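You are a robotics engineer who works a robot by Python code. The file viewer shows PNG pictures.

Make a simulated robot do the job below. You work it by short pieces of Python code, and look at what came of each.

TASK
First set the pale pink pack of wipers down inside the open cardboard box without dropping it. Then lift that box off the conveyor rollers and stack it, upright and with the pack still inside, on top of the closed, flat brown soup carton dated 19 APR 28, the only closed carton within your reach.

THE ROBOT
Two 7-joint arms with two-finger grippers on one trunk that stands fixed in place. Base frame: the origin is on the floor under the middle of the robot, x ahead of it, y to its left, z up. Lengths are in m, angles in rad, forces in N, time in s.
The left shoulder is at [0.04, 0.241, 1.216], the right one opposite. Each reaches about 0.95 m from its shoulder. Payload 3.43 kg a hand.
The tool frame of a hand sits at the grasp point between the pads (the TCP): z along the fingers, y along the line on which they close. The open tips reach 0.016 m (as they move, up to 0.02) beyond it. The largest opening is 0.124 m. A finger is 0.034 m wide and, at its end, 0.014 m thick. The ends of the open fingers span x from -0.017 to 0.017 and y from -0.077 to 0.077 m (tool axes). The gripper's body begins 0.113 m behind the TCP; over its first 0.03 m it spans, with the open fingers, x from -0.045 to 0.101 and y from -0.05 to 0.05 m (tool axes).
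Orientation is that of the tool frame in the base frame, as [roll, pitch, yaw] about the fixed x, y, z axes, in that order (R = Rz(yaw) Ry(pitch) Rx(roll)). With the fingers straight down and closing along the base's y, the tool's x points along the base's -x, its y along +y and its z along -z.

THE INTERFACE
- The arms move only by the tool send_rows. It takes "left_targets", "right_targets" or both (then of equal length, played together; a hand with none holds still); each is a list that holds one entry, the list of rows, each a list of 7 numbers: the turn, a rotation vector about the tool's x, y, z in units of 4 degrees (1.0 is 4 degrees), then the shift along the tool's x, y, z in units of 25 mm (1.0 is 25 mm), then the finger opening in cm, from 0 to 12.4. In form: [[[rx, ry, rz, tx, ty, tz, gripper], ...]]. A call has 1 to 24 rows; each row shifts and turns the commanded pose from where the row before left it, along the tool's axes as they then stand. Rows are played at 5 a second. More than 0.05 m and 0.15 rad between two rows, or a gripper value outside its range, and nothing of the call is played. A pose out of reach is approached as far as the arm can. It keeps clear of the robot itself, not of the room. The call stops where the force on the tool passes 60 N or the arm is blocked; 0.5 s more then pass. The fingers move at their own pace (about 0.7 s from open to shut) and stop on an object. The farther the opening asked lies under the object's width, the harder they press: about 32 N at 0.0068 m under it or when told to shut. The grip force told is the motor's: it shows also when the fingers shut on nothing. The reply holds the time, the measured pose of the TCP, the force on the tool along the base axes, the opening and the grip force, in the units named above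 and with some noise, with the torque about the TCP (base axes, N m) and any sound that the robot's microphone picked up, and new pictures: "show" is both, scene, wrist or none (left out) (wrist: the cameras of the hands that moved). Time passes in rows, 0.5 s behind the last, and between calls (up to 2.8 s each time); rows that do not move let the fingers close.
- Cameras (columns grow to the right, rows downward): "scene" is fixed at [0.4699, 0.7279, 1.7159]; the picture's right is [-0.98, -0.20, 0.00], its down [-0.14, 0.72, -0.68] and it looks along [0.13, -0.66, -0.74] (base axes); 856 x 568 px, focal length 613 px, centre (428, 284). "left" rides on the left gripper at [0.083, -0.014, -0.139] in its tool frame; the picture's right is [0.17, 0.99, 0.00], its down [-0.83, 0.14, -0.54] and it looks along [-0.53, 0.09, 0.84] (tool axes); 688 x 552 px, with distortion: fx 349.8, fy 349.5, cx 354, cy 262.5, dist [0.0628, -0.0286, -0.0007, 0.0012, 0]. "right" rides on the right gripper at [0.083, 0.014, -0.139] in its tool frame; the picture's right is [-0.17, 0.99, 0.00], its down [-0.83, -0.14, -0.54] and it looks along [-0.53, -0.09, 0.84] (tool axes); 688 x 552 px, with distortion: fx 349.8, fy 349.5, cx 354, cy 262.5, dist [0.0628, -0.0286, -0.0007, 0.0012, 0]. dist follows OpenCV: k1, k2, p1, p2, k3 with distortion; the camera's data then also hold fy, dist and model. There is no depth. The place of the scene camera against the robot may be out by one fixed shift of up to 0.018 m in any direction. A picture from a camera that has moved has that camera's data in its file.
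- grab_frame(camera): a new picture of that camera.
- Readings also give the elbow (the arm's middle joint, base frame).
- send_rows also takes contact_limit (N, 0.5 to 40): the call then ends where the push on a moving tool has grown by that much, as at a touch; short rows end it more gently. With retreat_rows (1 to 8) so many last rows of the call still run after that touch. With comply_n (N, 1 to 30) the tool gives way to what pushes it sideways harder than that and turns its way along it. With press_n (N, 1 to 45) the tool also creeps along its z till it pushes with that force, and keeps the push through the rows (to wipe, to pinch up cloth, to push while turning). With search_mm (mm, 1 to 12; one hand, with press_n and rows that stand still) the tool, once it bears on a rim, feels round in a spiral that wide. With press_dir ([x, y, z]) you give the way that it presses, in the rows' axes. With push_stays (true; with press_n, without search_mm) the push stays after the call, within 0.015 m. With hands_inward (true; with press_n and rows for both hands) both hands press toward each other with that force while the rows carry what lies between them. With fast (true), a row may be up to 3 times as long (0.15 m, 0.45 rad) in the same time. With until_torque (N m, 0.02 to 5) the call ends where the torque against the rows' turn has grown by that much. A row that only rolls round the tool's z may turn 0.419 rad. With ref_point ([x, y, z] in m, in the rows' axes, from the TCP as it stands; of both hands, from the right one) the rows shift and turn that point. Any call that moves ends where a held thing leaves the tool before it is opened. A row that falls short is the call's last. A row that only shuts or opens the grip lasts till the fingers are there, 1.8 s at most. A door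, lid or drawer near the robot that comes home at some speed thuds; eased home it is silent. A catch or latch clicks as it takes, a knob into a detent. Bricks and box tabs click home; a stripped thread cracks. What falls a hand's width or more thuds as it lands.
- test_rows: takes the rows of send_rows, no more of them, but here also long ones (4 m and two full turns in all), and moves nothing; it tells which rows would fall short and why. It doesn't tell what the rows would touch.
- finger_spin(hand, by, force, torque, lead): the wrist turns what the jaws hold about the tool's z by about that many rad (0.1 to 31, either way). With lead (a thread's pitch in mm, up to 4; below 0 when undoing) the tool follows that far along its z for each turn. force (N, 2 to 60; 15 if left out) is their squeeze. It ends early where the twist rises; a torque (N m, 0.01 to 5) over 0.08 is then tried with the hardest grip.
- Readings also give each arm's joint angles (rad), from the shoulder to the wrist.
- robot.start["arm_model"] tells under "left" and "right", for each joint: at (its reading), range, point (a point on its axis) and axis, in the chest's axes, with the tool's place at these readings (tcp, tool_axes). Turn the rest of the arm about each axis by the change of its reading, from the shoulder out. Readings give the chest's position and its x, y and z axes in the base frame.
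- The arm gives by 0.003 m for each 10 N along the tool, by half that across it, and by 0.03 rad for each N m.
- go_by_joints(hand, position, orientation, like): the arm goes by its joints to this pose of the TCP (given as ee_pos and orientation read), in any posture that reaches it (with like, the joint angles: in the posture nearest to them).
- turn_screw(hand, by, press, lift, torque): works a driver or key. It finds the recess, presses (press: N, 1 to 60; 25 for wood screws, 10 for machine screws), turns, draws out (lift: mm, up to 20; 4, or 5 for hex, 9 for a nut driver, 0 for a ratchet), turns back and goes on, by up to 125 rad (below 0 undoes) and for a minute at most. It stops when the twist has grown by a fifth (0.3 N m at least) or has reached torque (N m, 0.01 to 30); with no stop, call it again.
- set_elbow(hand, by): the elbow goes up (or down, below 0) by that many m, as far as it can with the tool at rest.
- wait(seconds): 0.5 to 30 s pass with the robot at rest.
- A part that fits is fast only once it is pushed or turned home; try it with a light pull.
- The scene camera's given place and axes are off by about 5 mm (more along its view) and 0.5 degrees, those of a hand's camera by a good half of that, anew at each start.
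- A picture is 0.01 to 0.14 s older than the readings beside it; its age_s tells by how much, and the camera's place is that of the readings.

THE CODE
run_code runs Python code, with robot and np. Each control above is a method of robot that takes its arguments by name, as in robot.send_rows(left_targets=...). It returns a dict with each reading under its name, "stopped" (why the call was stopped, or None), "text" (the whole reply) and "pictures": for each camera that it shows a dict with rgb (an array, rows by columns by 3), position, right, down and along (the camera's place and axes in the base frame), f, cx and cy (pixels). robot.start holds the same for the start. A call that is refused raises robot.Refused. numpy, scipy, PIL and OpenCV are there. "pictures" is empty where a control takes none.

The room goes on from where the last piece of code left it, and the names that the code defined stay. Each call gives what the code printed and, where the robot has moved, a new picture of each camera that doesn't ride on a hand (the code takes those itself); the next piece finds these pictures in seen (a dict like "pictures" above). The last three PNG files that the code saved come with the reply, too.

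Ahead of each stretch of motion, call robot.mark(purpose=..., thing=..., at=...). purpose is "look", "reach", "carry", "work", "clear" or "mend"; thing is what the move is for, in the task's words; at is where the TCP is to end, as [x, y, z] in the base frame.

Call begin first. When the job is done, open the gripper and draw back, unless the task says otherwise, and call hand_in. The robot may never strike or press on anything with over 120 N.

Request:
begin()

```text
The code runs in /workdir/runs/start0.
time: 0.0
left_ee_pos: [0.2849, 0.1858, 1.2475]
left_orientation: [-3.139, -0.002, -2.929]
left_contact_force: [-0.2, 0.5, -0.3]
left_torque: [0.01, -0.02, 0.01]
left_finger_gap: 0.124
left_grasp_force: 0.0
left_joint angles: [1.967, 0.787, -1.045, 2.201, -1.895, 2.63, -2.356]
left_elbow: [0.2901, 0.4834, 1.3388]
right_ee_pos: [0.3264, -0.0947, 1.295]
right_orientation: [3.139, -0.001, -2.93]
right_contact_force: [0.4, 0.3, -0.4]
right_torque: [-0.01, 0.0, 0.06]
right_finger_gap: 0.124
right_grasp_force: 0.0
right_joint angles: [2.389, 0.564, -1.536, 1.902, -1.524, 2.196, -2.691]
right_elbow: [0.2621, -0.4117, 1.4536]
chest position: [0.0005, 0.0002, 1.2155]
chest axes: [[1.0, 0.0, 0.0], [0.0, 1.0, 0.0], [0.0, 0.0, 1.0]]
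at 0 s; pictures: scene
```

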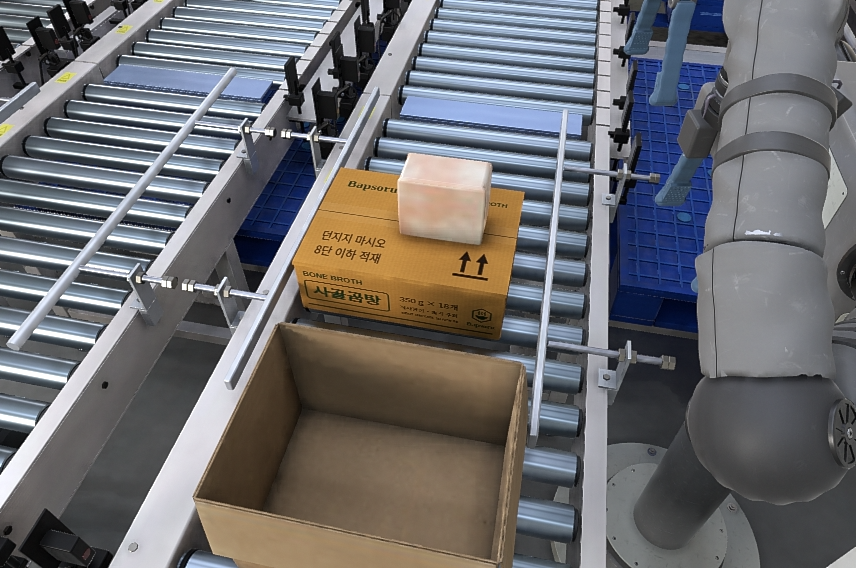

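```python
from PIL import Image
import json
print(robot.start.keys())
print(robot.start['arm_model'])
P={}
for c in ['scene','left','right']:
    r=robot.grab_frame(camera=c)
    p=r['pictures'][c]; P[c]=p
    print(c,{k:v for k,v in p.items() if k!='rgb'})
    im=Image.fromarray(p['rgb']); im=im.resize((im.width*2,im.height*2),Image.LANCZOS); im.save(c+'0.png')
```

```text
dict_keys(['stopped', 'text', 'time', 'left_ee_pos', 'left_orientation', 'left_contact_force', 'left_torque', 'left_finger_gap', 'left_grasp_force', 'left_joint angles', 'left_elbow', 'right_ee_pos', 'right_orientation', 'right_contact_force', 'right_torque', 'right_finger_gap', 'right_grasp_force', 'right_joint angles', 'right_elbow', 'chest position', 'chest axes', 'pictures', 'arm_model'])
{'left': {'at': [1.96768, 0.78732, -1.04563, 2.19999, -1.89525, 2.62986, -2.35602], 'range': [[-1.15192, 2.96706], [-0.40143, 2.56563], [-2.56563, 2.56563], [0.03491, 2.51327], [-2.86234, 2.86234], [-2.86234, 2.86234], [-3.00197, 3.00197]], 'point': [[0.04, 0.1683, 0.0], [0.04, 0.2412, 0.0], [0.1115, 0.3191, 0.03], [0.29, 0.4817, 0.1218], [0.3045, 0.3914, 0.1846], [0.2858, 0.1854, 0.2762], [0.2857, 0.1853, 0.2212]], 'axis': [[0.0, -1.0, 0.0], [-0.3865, 0.0, 0.9223], [-0.6509, -0.7085, -0.2728], [0.662, -0.3538, -0.6608], [0.0826, 0.9106, -0.4048], [0.47, 0.7283, 0.4987], [0.0012, 0.0013, 1.0]], 'slides': [False, False, False, False, False, False, False], 'tcp': [0.2855, 0.185, 0.0312], 'tool_axes': [[-0.9774, -0.2112, 0.0015], [-0.2112, 0.9774, -0.001], [-0.0012, -0.0013, -1.0]]}, 'right': {'at': [2.38918, 0.56461, -1.53659, 1.90293, -1.52402, 2.19528, -2.69165], 'range': [[-1.15192, 2.96706], [-0.40143, 2.56563], [-2.56563, 2.56563], [0.03491, 2.51327], [-2.86234, 2.86234], [-2.86234, 2.86234], [-3.00197, 3.00197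]], 'point': [[0.04, -0.1684, 0.0], [0.04, -0.2413, 0.0], [0.1034, -0.3, 0.0678], [0.2621, -0.4108, 0.2388], [0.2969, -0.3145, 0.2815], [0.3271, -0.0944, 0.3245], [0.3271, -0.0943, 0.2695]], 'axis': [[0.0, -1.0, 0.0], [0.73, 0.0, -0.6834], [0.5774, -0.5351, 0.6167], [-0.7421, -0.0288, 0.6697], [0.1337, 0.9726, 0.19], [-0.5313, 0.6847, -0.4989], [-0.0001, 0.0018, -1.0]], 'slides': [False, False, False, False, False, False, False], 'tcp': [0.3271, -0.094, 0.0795], 'tool_axes': [[-0.9779, -0.2089, -0.0003], [-0.2089, 0.9779, 0.0018], [-0.0001, 0.0018, -1.0]]}}
scene {'position': array([0.4699, 0.7279, 1.7159]), 'right': array([-0.9808, -0.1951,  0.    ]), 'down': array([-0.1436,  0.7217, -0.6772]), 'along': array([ 0.1321, -0.6642, -0.7358]), 'f': 613.4, 'cx': 428.0, 'cy': 284.0, 'age_s': 0.082}
left {'position': array([0.2068, 0.1527, 1.3863]), 'right': array([-0.371 ,  0.9286, -0.0013]), 'down': array([0.7822, 0.3132, 0.5387]), 'along': array([ 0.5006,  0.1988, -0.8425]), 'f': 349.8, 'cx': 354.0, 'cy': 262.5, 'fy': 349.5, 'dist': array([ 0.0628, -0.0286, -0.0007,  0.0012,  0.    ]), 'model': 'radial', 'age_s': 0.051}
right {'position': array([ 0.242 , -0.0978,  1.4341]), 'right': array([-0.0449,  0.999 ,  0.0017]), 'down': array([0.8415, 0.0369, 0.5389]), 'along': array([ 0.5383,  0.0257, -0.8424]), 'f': 349.8, 'cx': 354.0, 'cy': 262.5, 'fy': 349.5, 'dist': array([ 0.0628, -0.0286, -0.0007,  0.0012,  0.    ]), 'model': 'radial', 'age_s': 0.031}
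at 0 s; pictures: scene0.png, left0.png, right0.png
```

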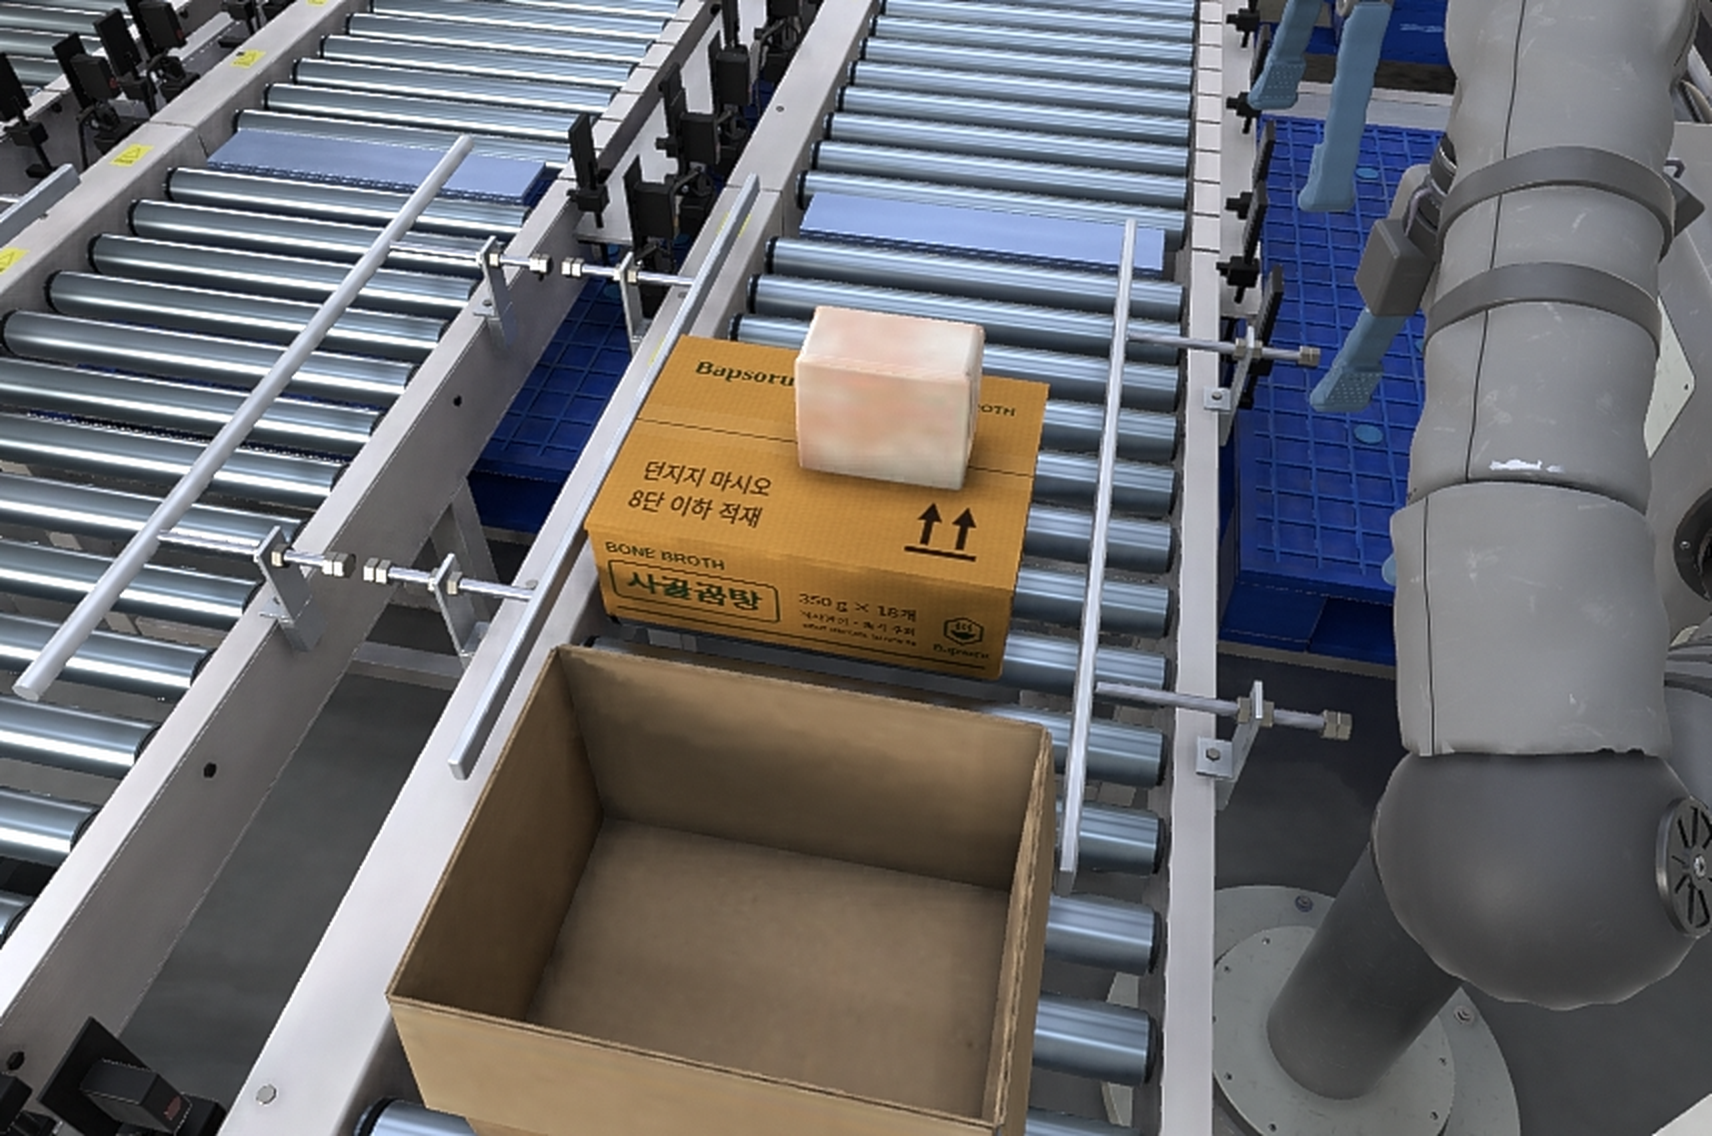

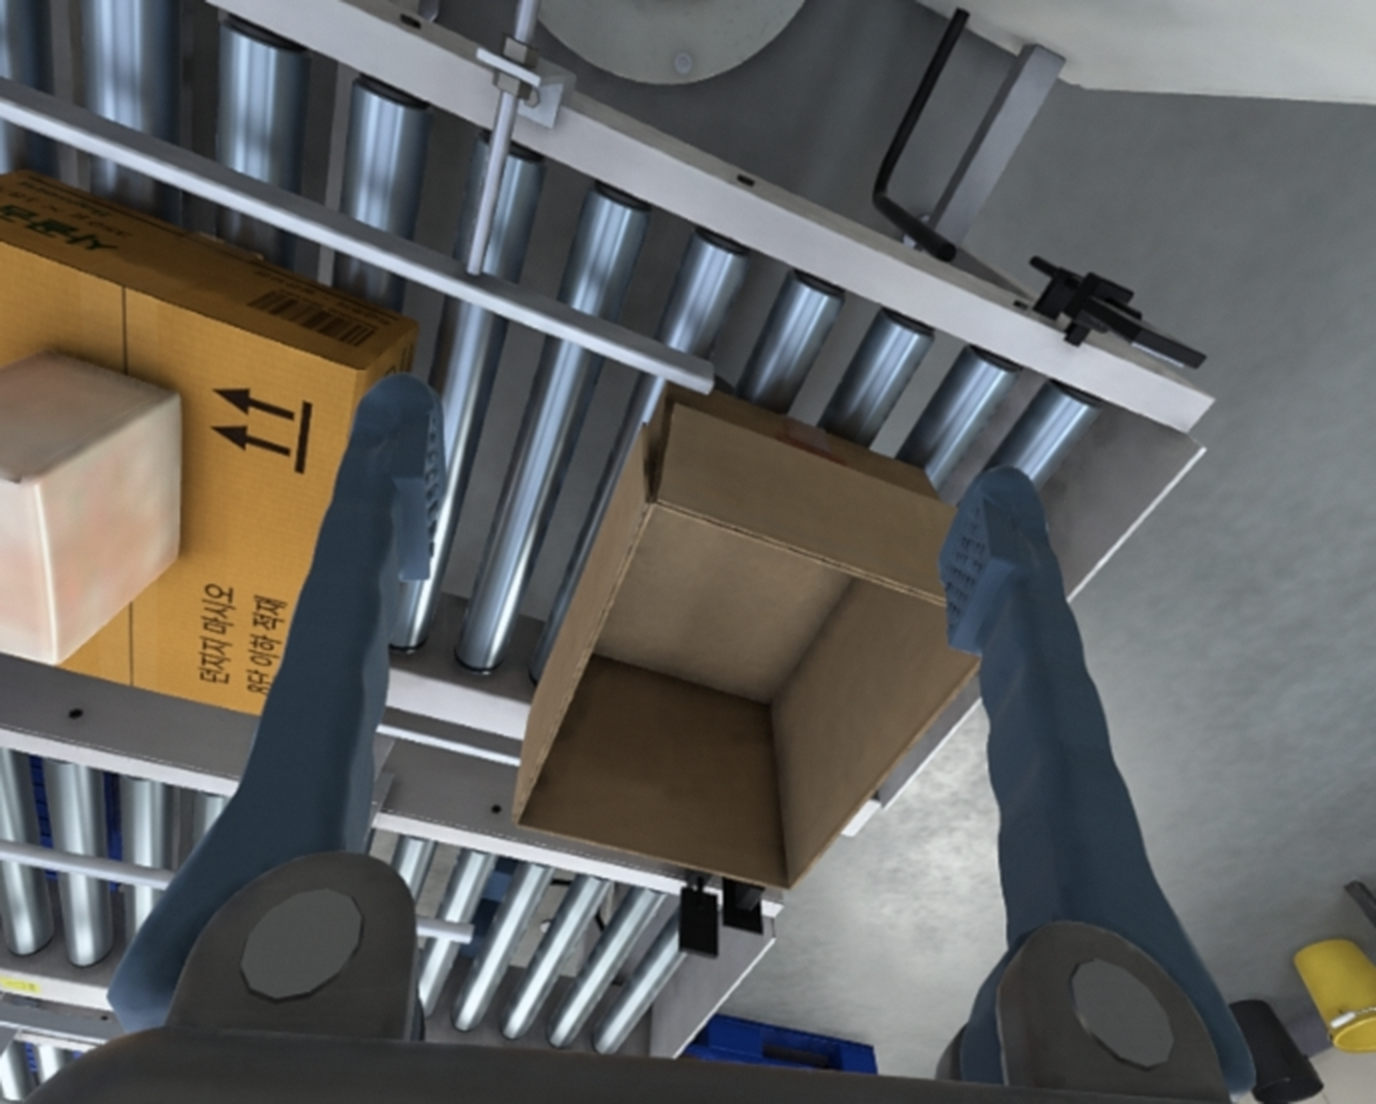

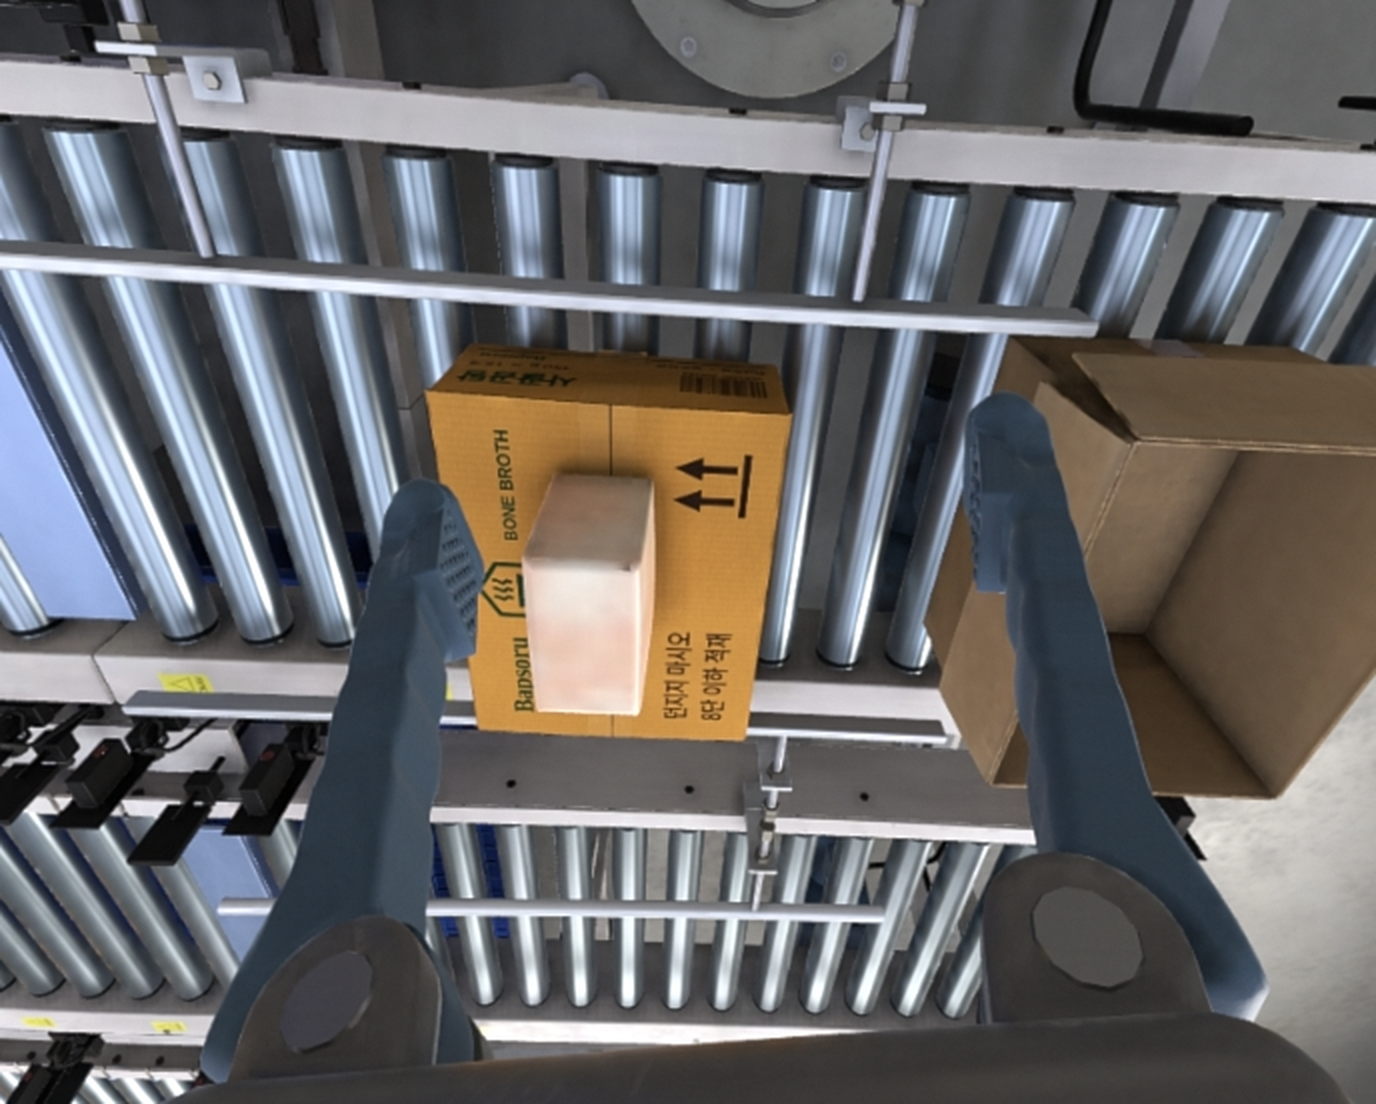

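```python
import cv2
from scipy.spatial.transform import Rotation as Rot
from scipy.optimize import least_squares
from PIL import ImageDraw
def Kof(p): return np.array([[p['f'],0,p['cx']],[0,p.get('fy',p['f']),p['cy']],[0,0,1.]])
def Rof(p):
    R=np.array([p['right'],p['down'],p['along']],float).T
    u,s,vt=np.linalg.svd(R); return u@vt
def ray(p,uv):
    d=np.array(p.get('dist',np.zeros(5)),float)
    n=cv2.undistortPoints(np.array([[uv]],float),Kof(p),d)[0,0]
    v=Rof(p)@np.array([n[0],n[1],1]); return np.array(p['position'],float),v/np.linalg.norm(v)
def proj(p,X):
    X=np.atleast_2d(np.array(X,float)); Xc=(X-p['position'])@Rof(p)
    uv,_=cv2.projectPoints(Xc,np.zeros(3),np.zeros(3),Kof(p),np.array(p.get('dist',np.zeros(5)),float))
    return uv[:,0]
def tri(obs):
    A=np.zeros((3,3));b=np.zeros(3)
    for p,uv in obs:
        o,v=ray(p,uv);M=np.eye(3)-np.outer(v,v);A+=M;b+=M@o
    X=np.linalg.solve(A,b)
    return X,[np.round(proj(p,X)[0]-uv,1) for p,uv in obs]
def onz(p,uv,z):
    o,v=ray(p,uv);return o+v*(z-o[2])/v[2]
def crop(p,box,s,name,step=20,pts=None,lines=None,gain=1.0):
    x0,y0,x1,y1=box
    a=np.clip(p['rgb'].astype(float)*gain,0,255).astype(np.uint8)
    im=Image.fromarray(a).crop(box).resize(((x1-x0)*s,(y1-y0)*s),Image.BICUBIC)
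    d=ImageDraw.Draw(im)
    T=lambda u,v:((u-x0+.5)*s,(v-y0+.5)*s)
    for x in range(-(-x0//step)*step,x1,step):
        d.line([(T(x,0)[0],0),(T(x,0)[0],8)],fill='red');d.text((T(x,0)[0]+2,8),str(x),fill='yellow')
        for y in range(-(-y0//step)*step,y1,step):
            a,b=T(x,y);d.ellipse([a-1,b-1,a+1,b+1],fill='red')
    for y in range(-(-y0//step)*step,y1,step):
        d.line([(0,T(0,y)[1]),(8,T(0,y)[1])],fill='red');d.text((10,T(0,y)[1]-5),str(y),fill='yellow')
    if pts is not None:
        for uv in proj(p,pts):
            a,b=T(*uv);d.ellipse([a-3,b-3,a+3,b+3],outline='lime')
    if lines is not None:
        for A,B in lines:
            L=proj(p,np.linspace(A,B,12));d.line([T(*q) for q in L],fill='lime')
    im.save(name)
np.set_printoptions(precision=4,suppress=True)
crop(P['scene'],(270,130,550,360),5,'a.png')
crop(P['right'],(200,160,420,390),6,'b.png')
crop(P['left'],(0,70,240,370),5,'c.png')
```

```text
at 0 s; pictures: a.png, b.png, c.png
```

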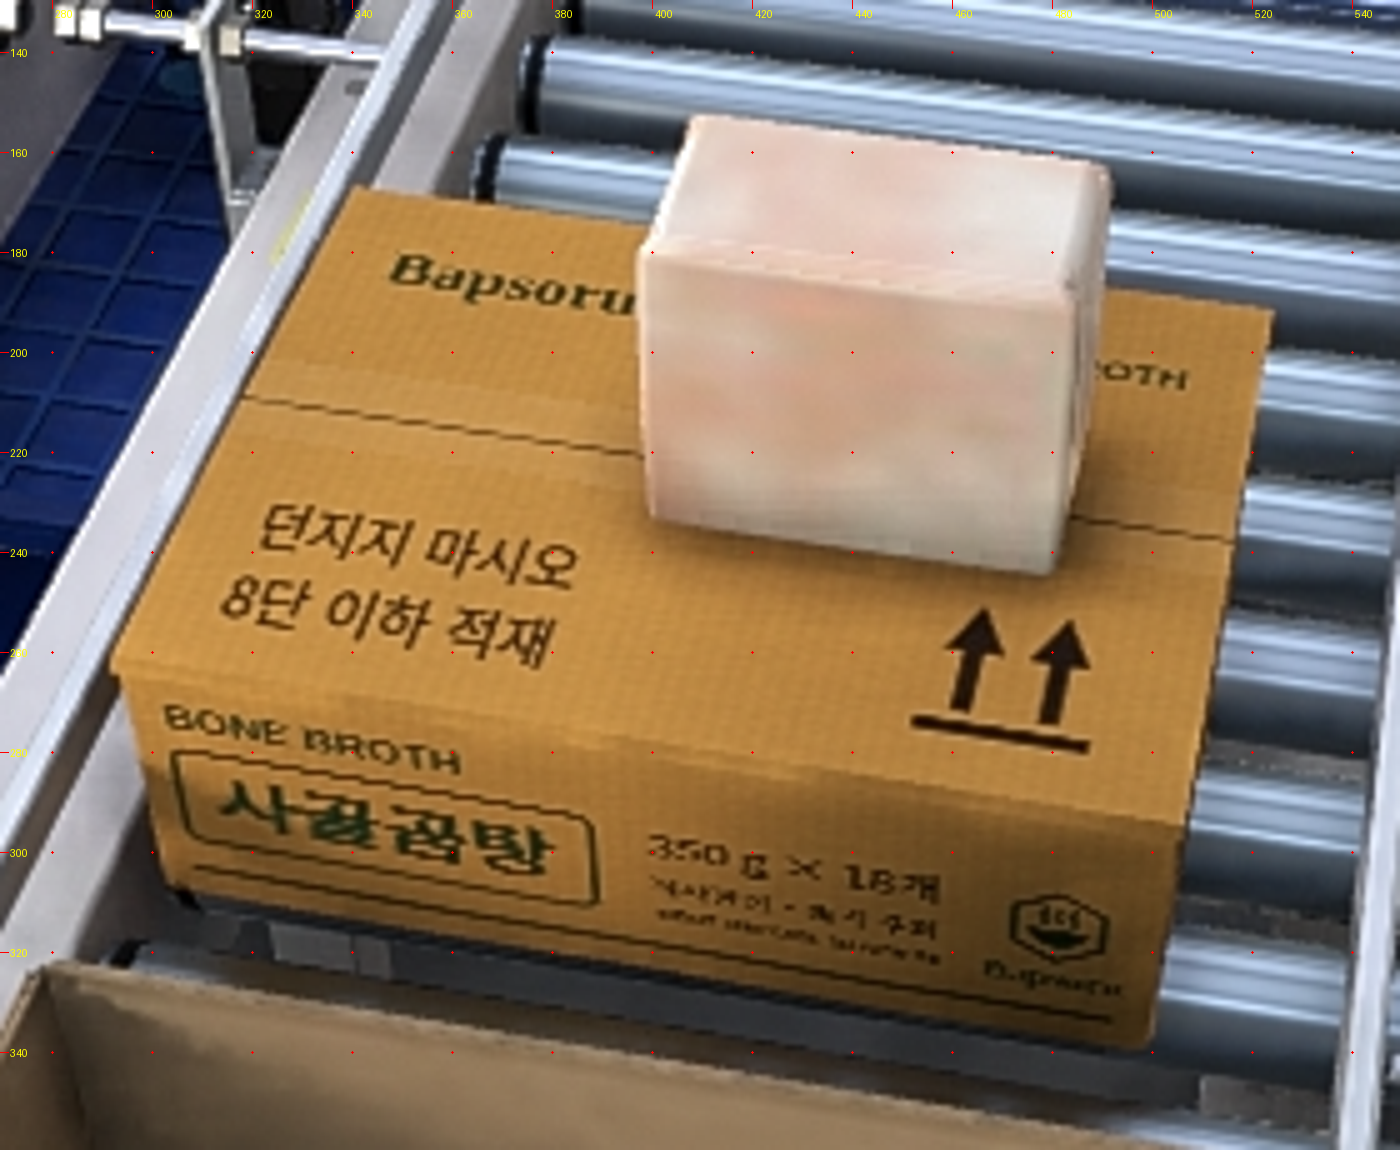

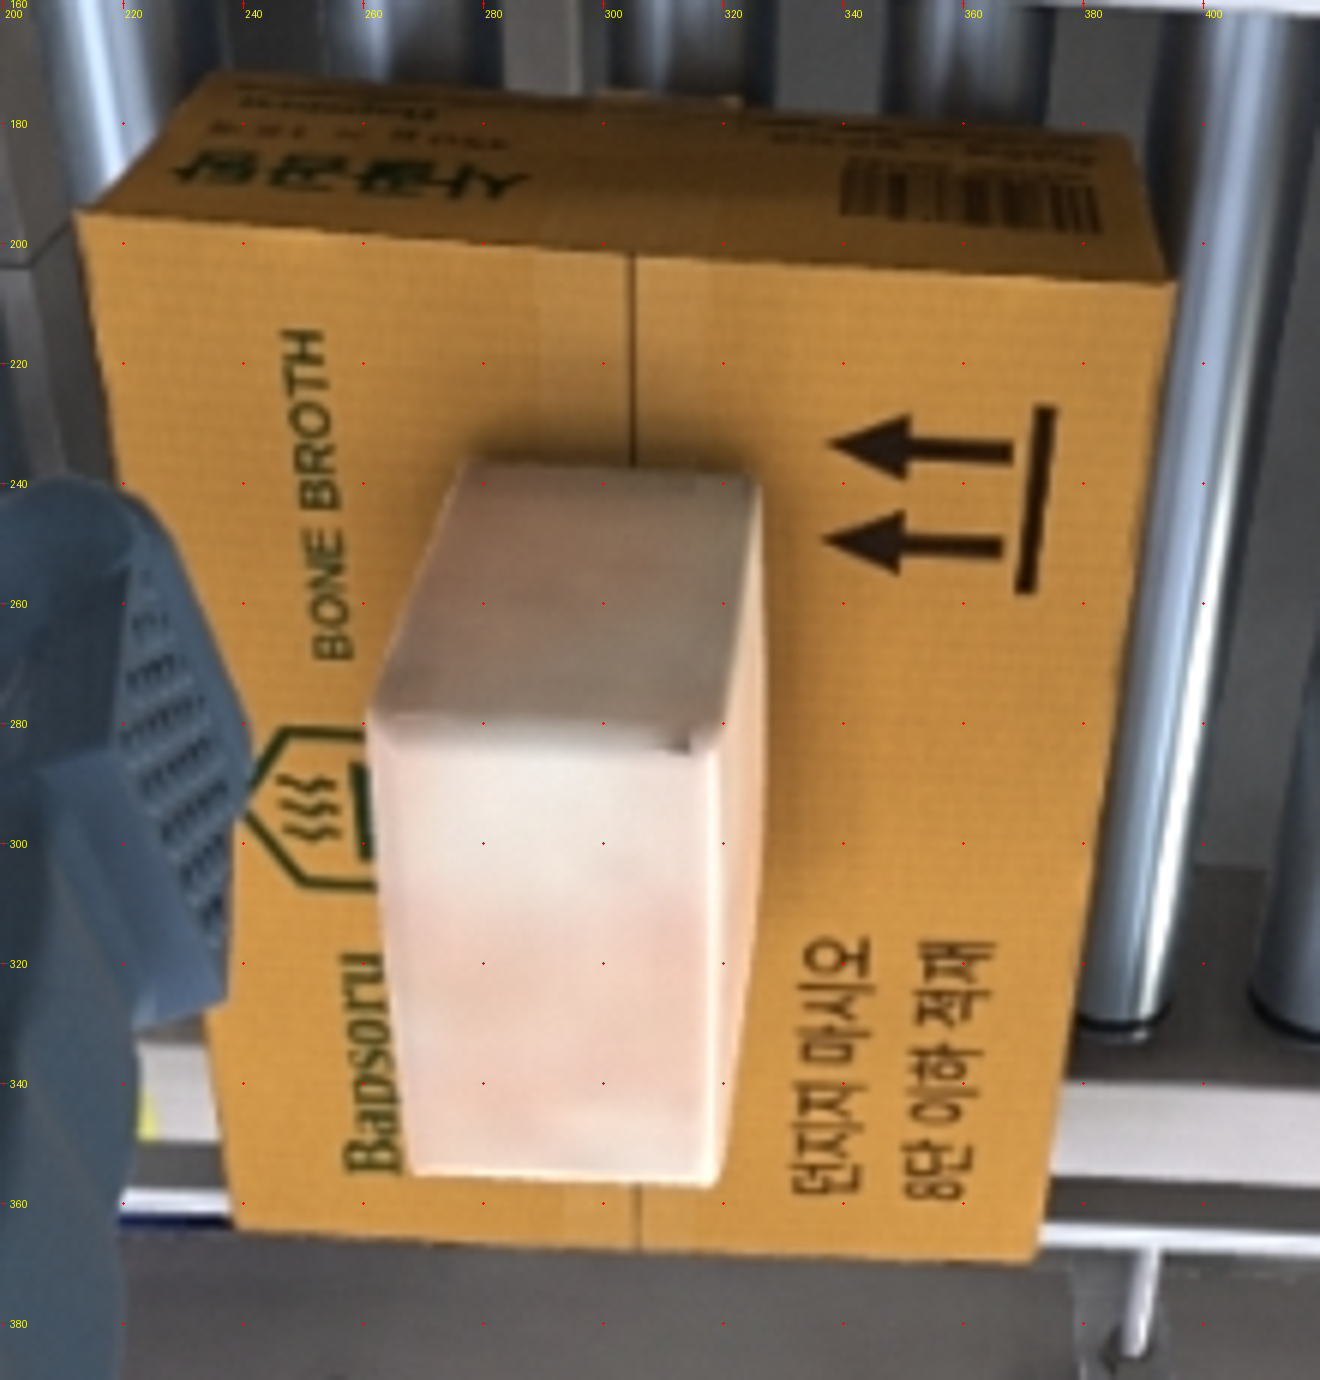

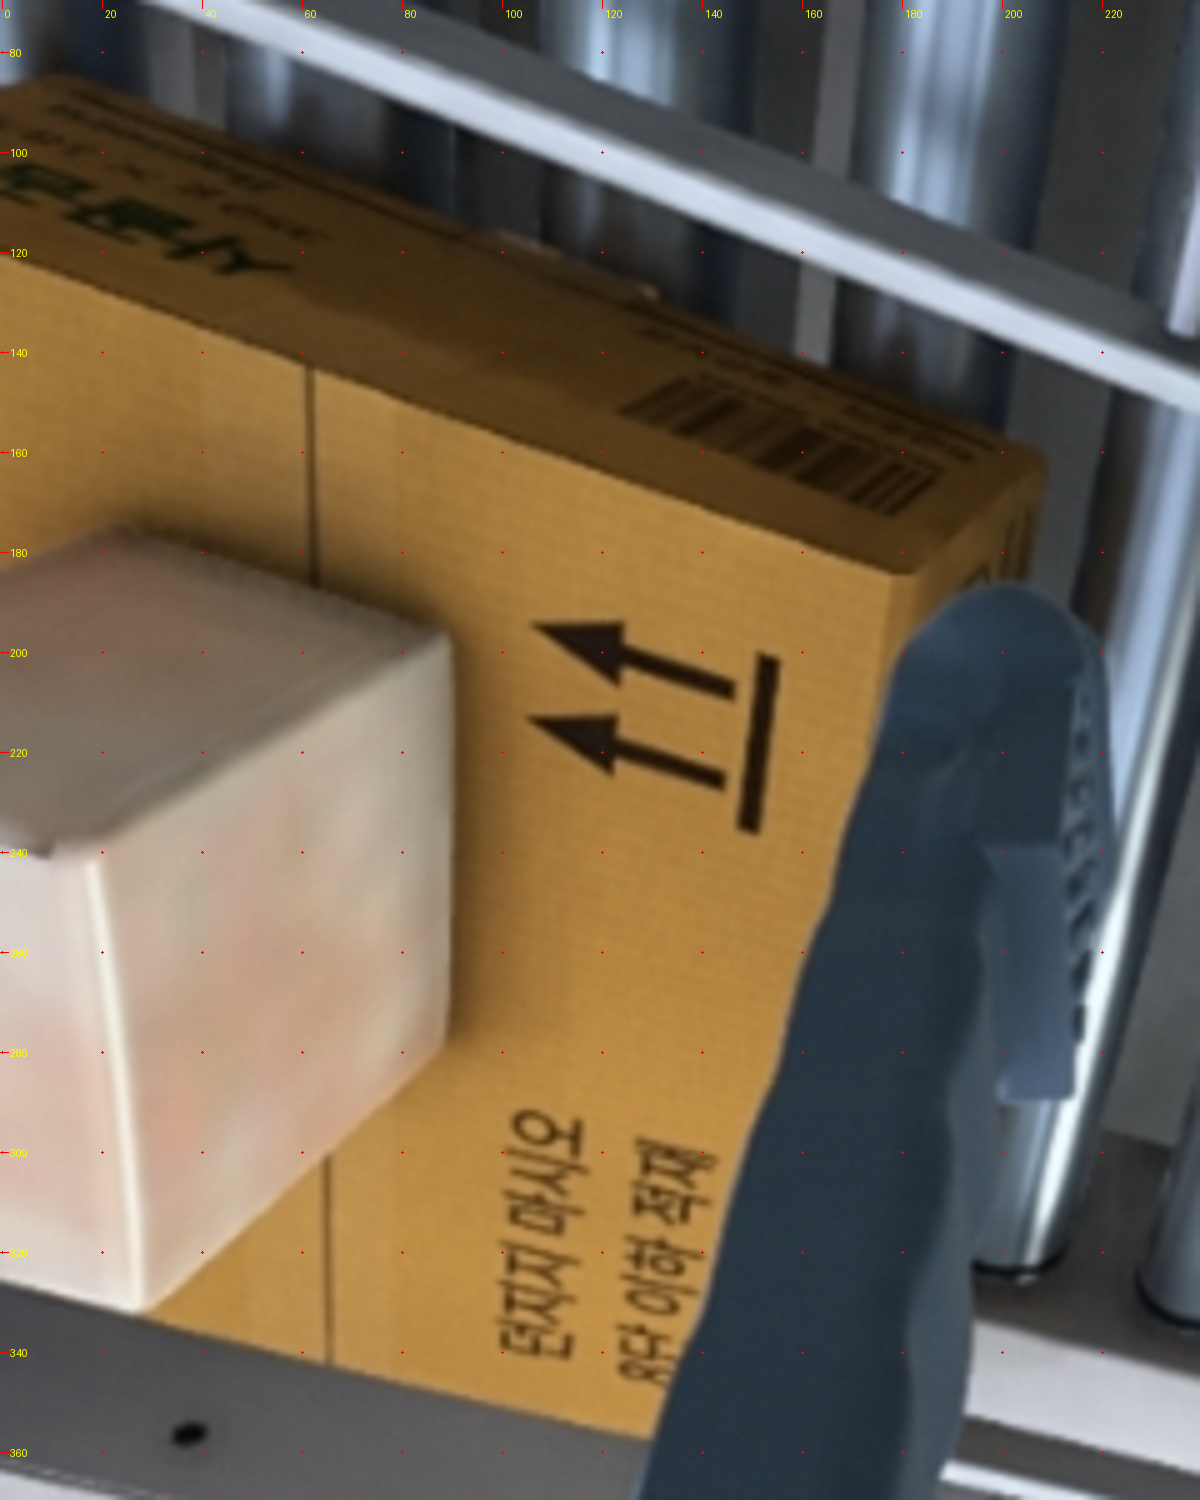

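```python
crop(P['scene'],(170,300,560,568),4,'a.png',gain=1.3)
crop(P['right'],(440,150,688,420),5,'b.png',gain=1.4)
crop(P['left'],(240,180,510,460),5,'c.png',gain=1.5)
```

```text
at 0 s; pictures: a.png, b.png, c.png
```

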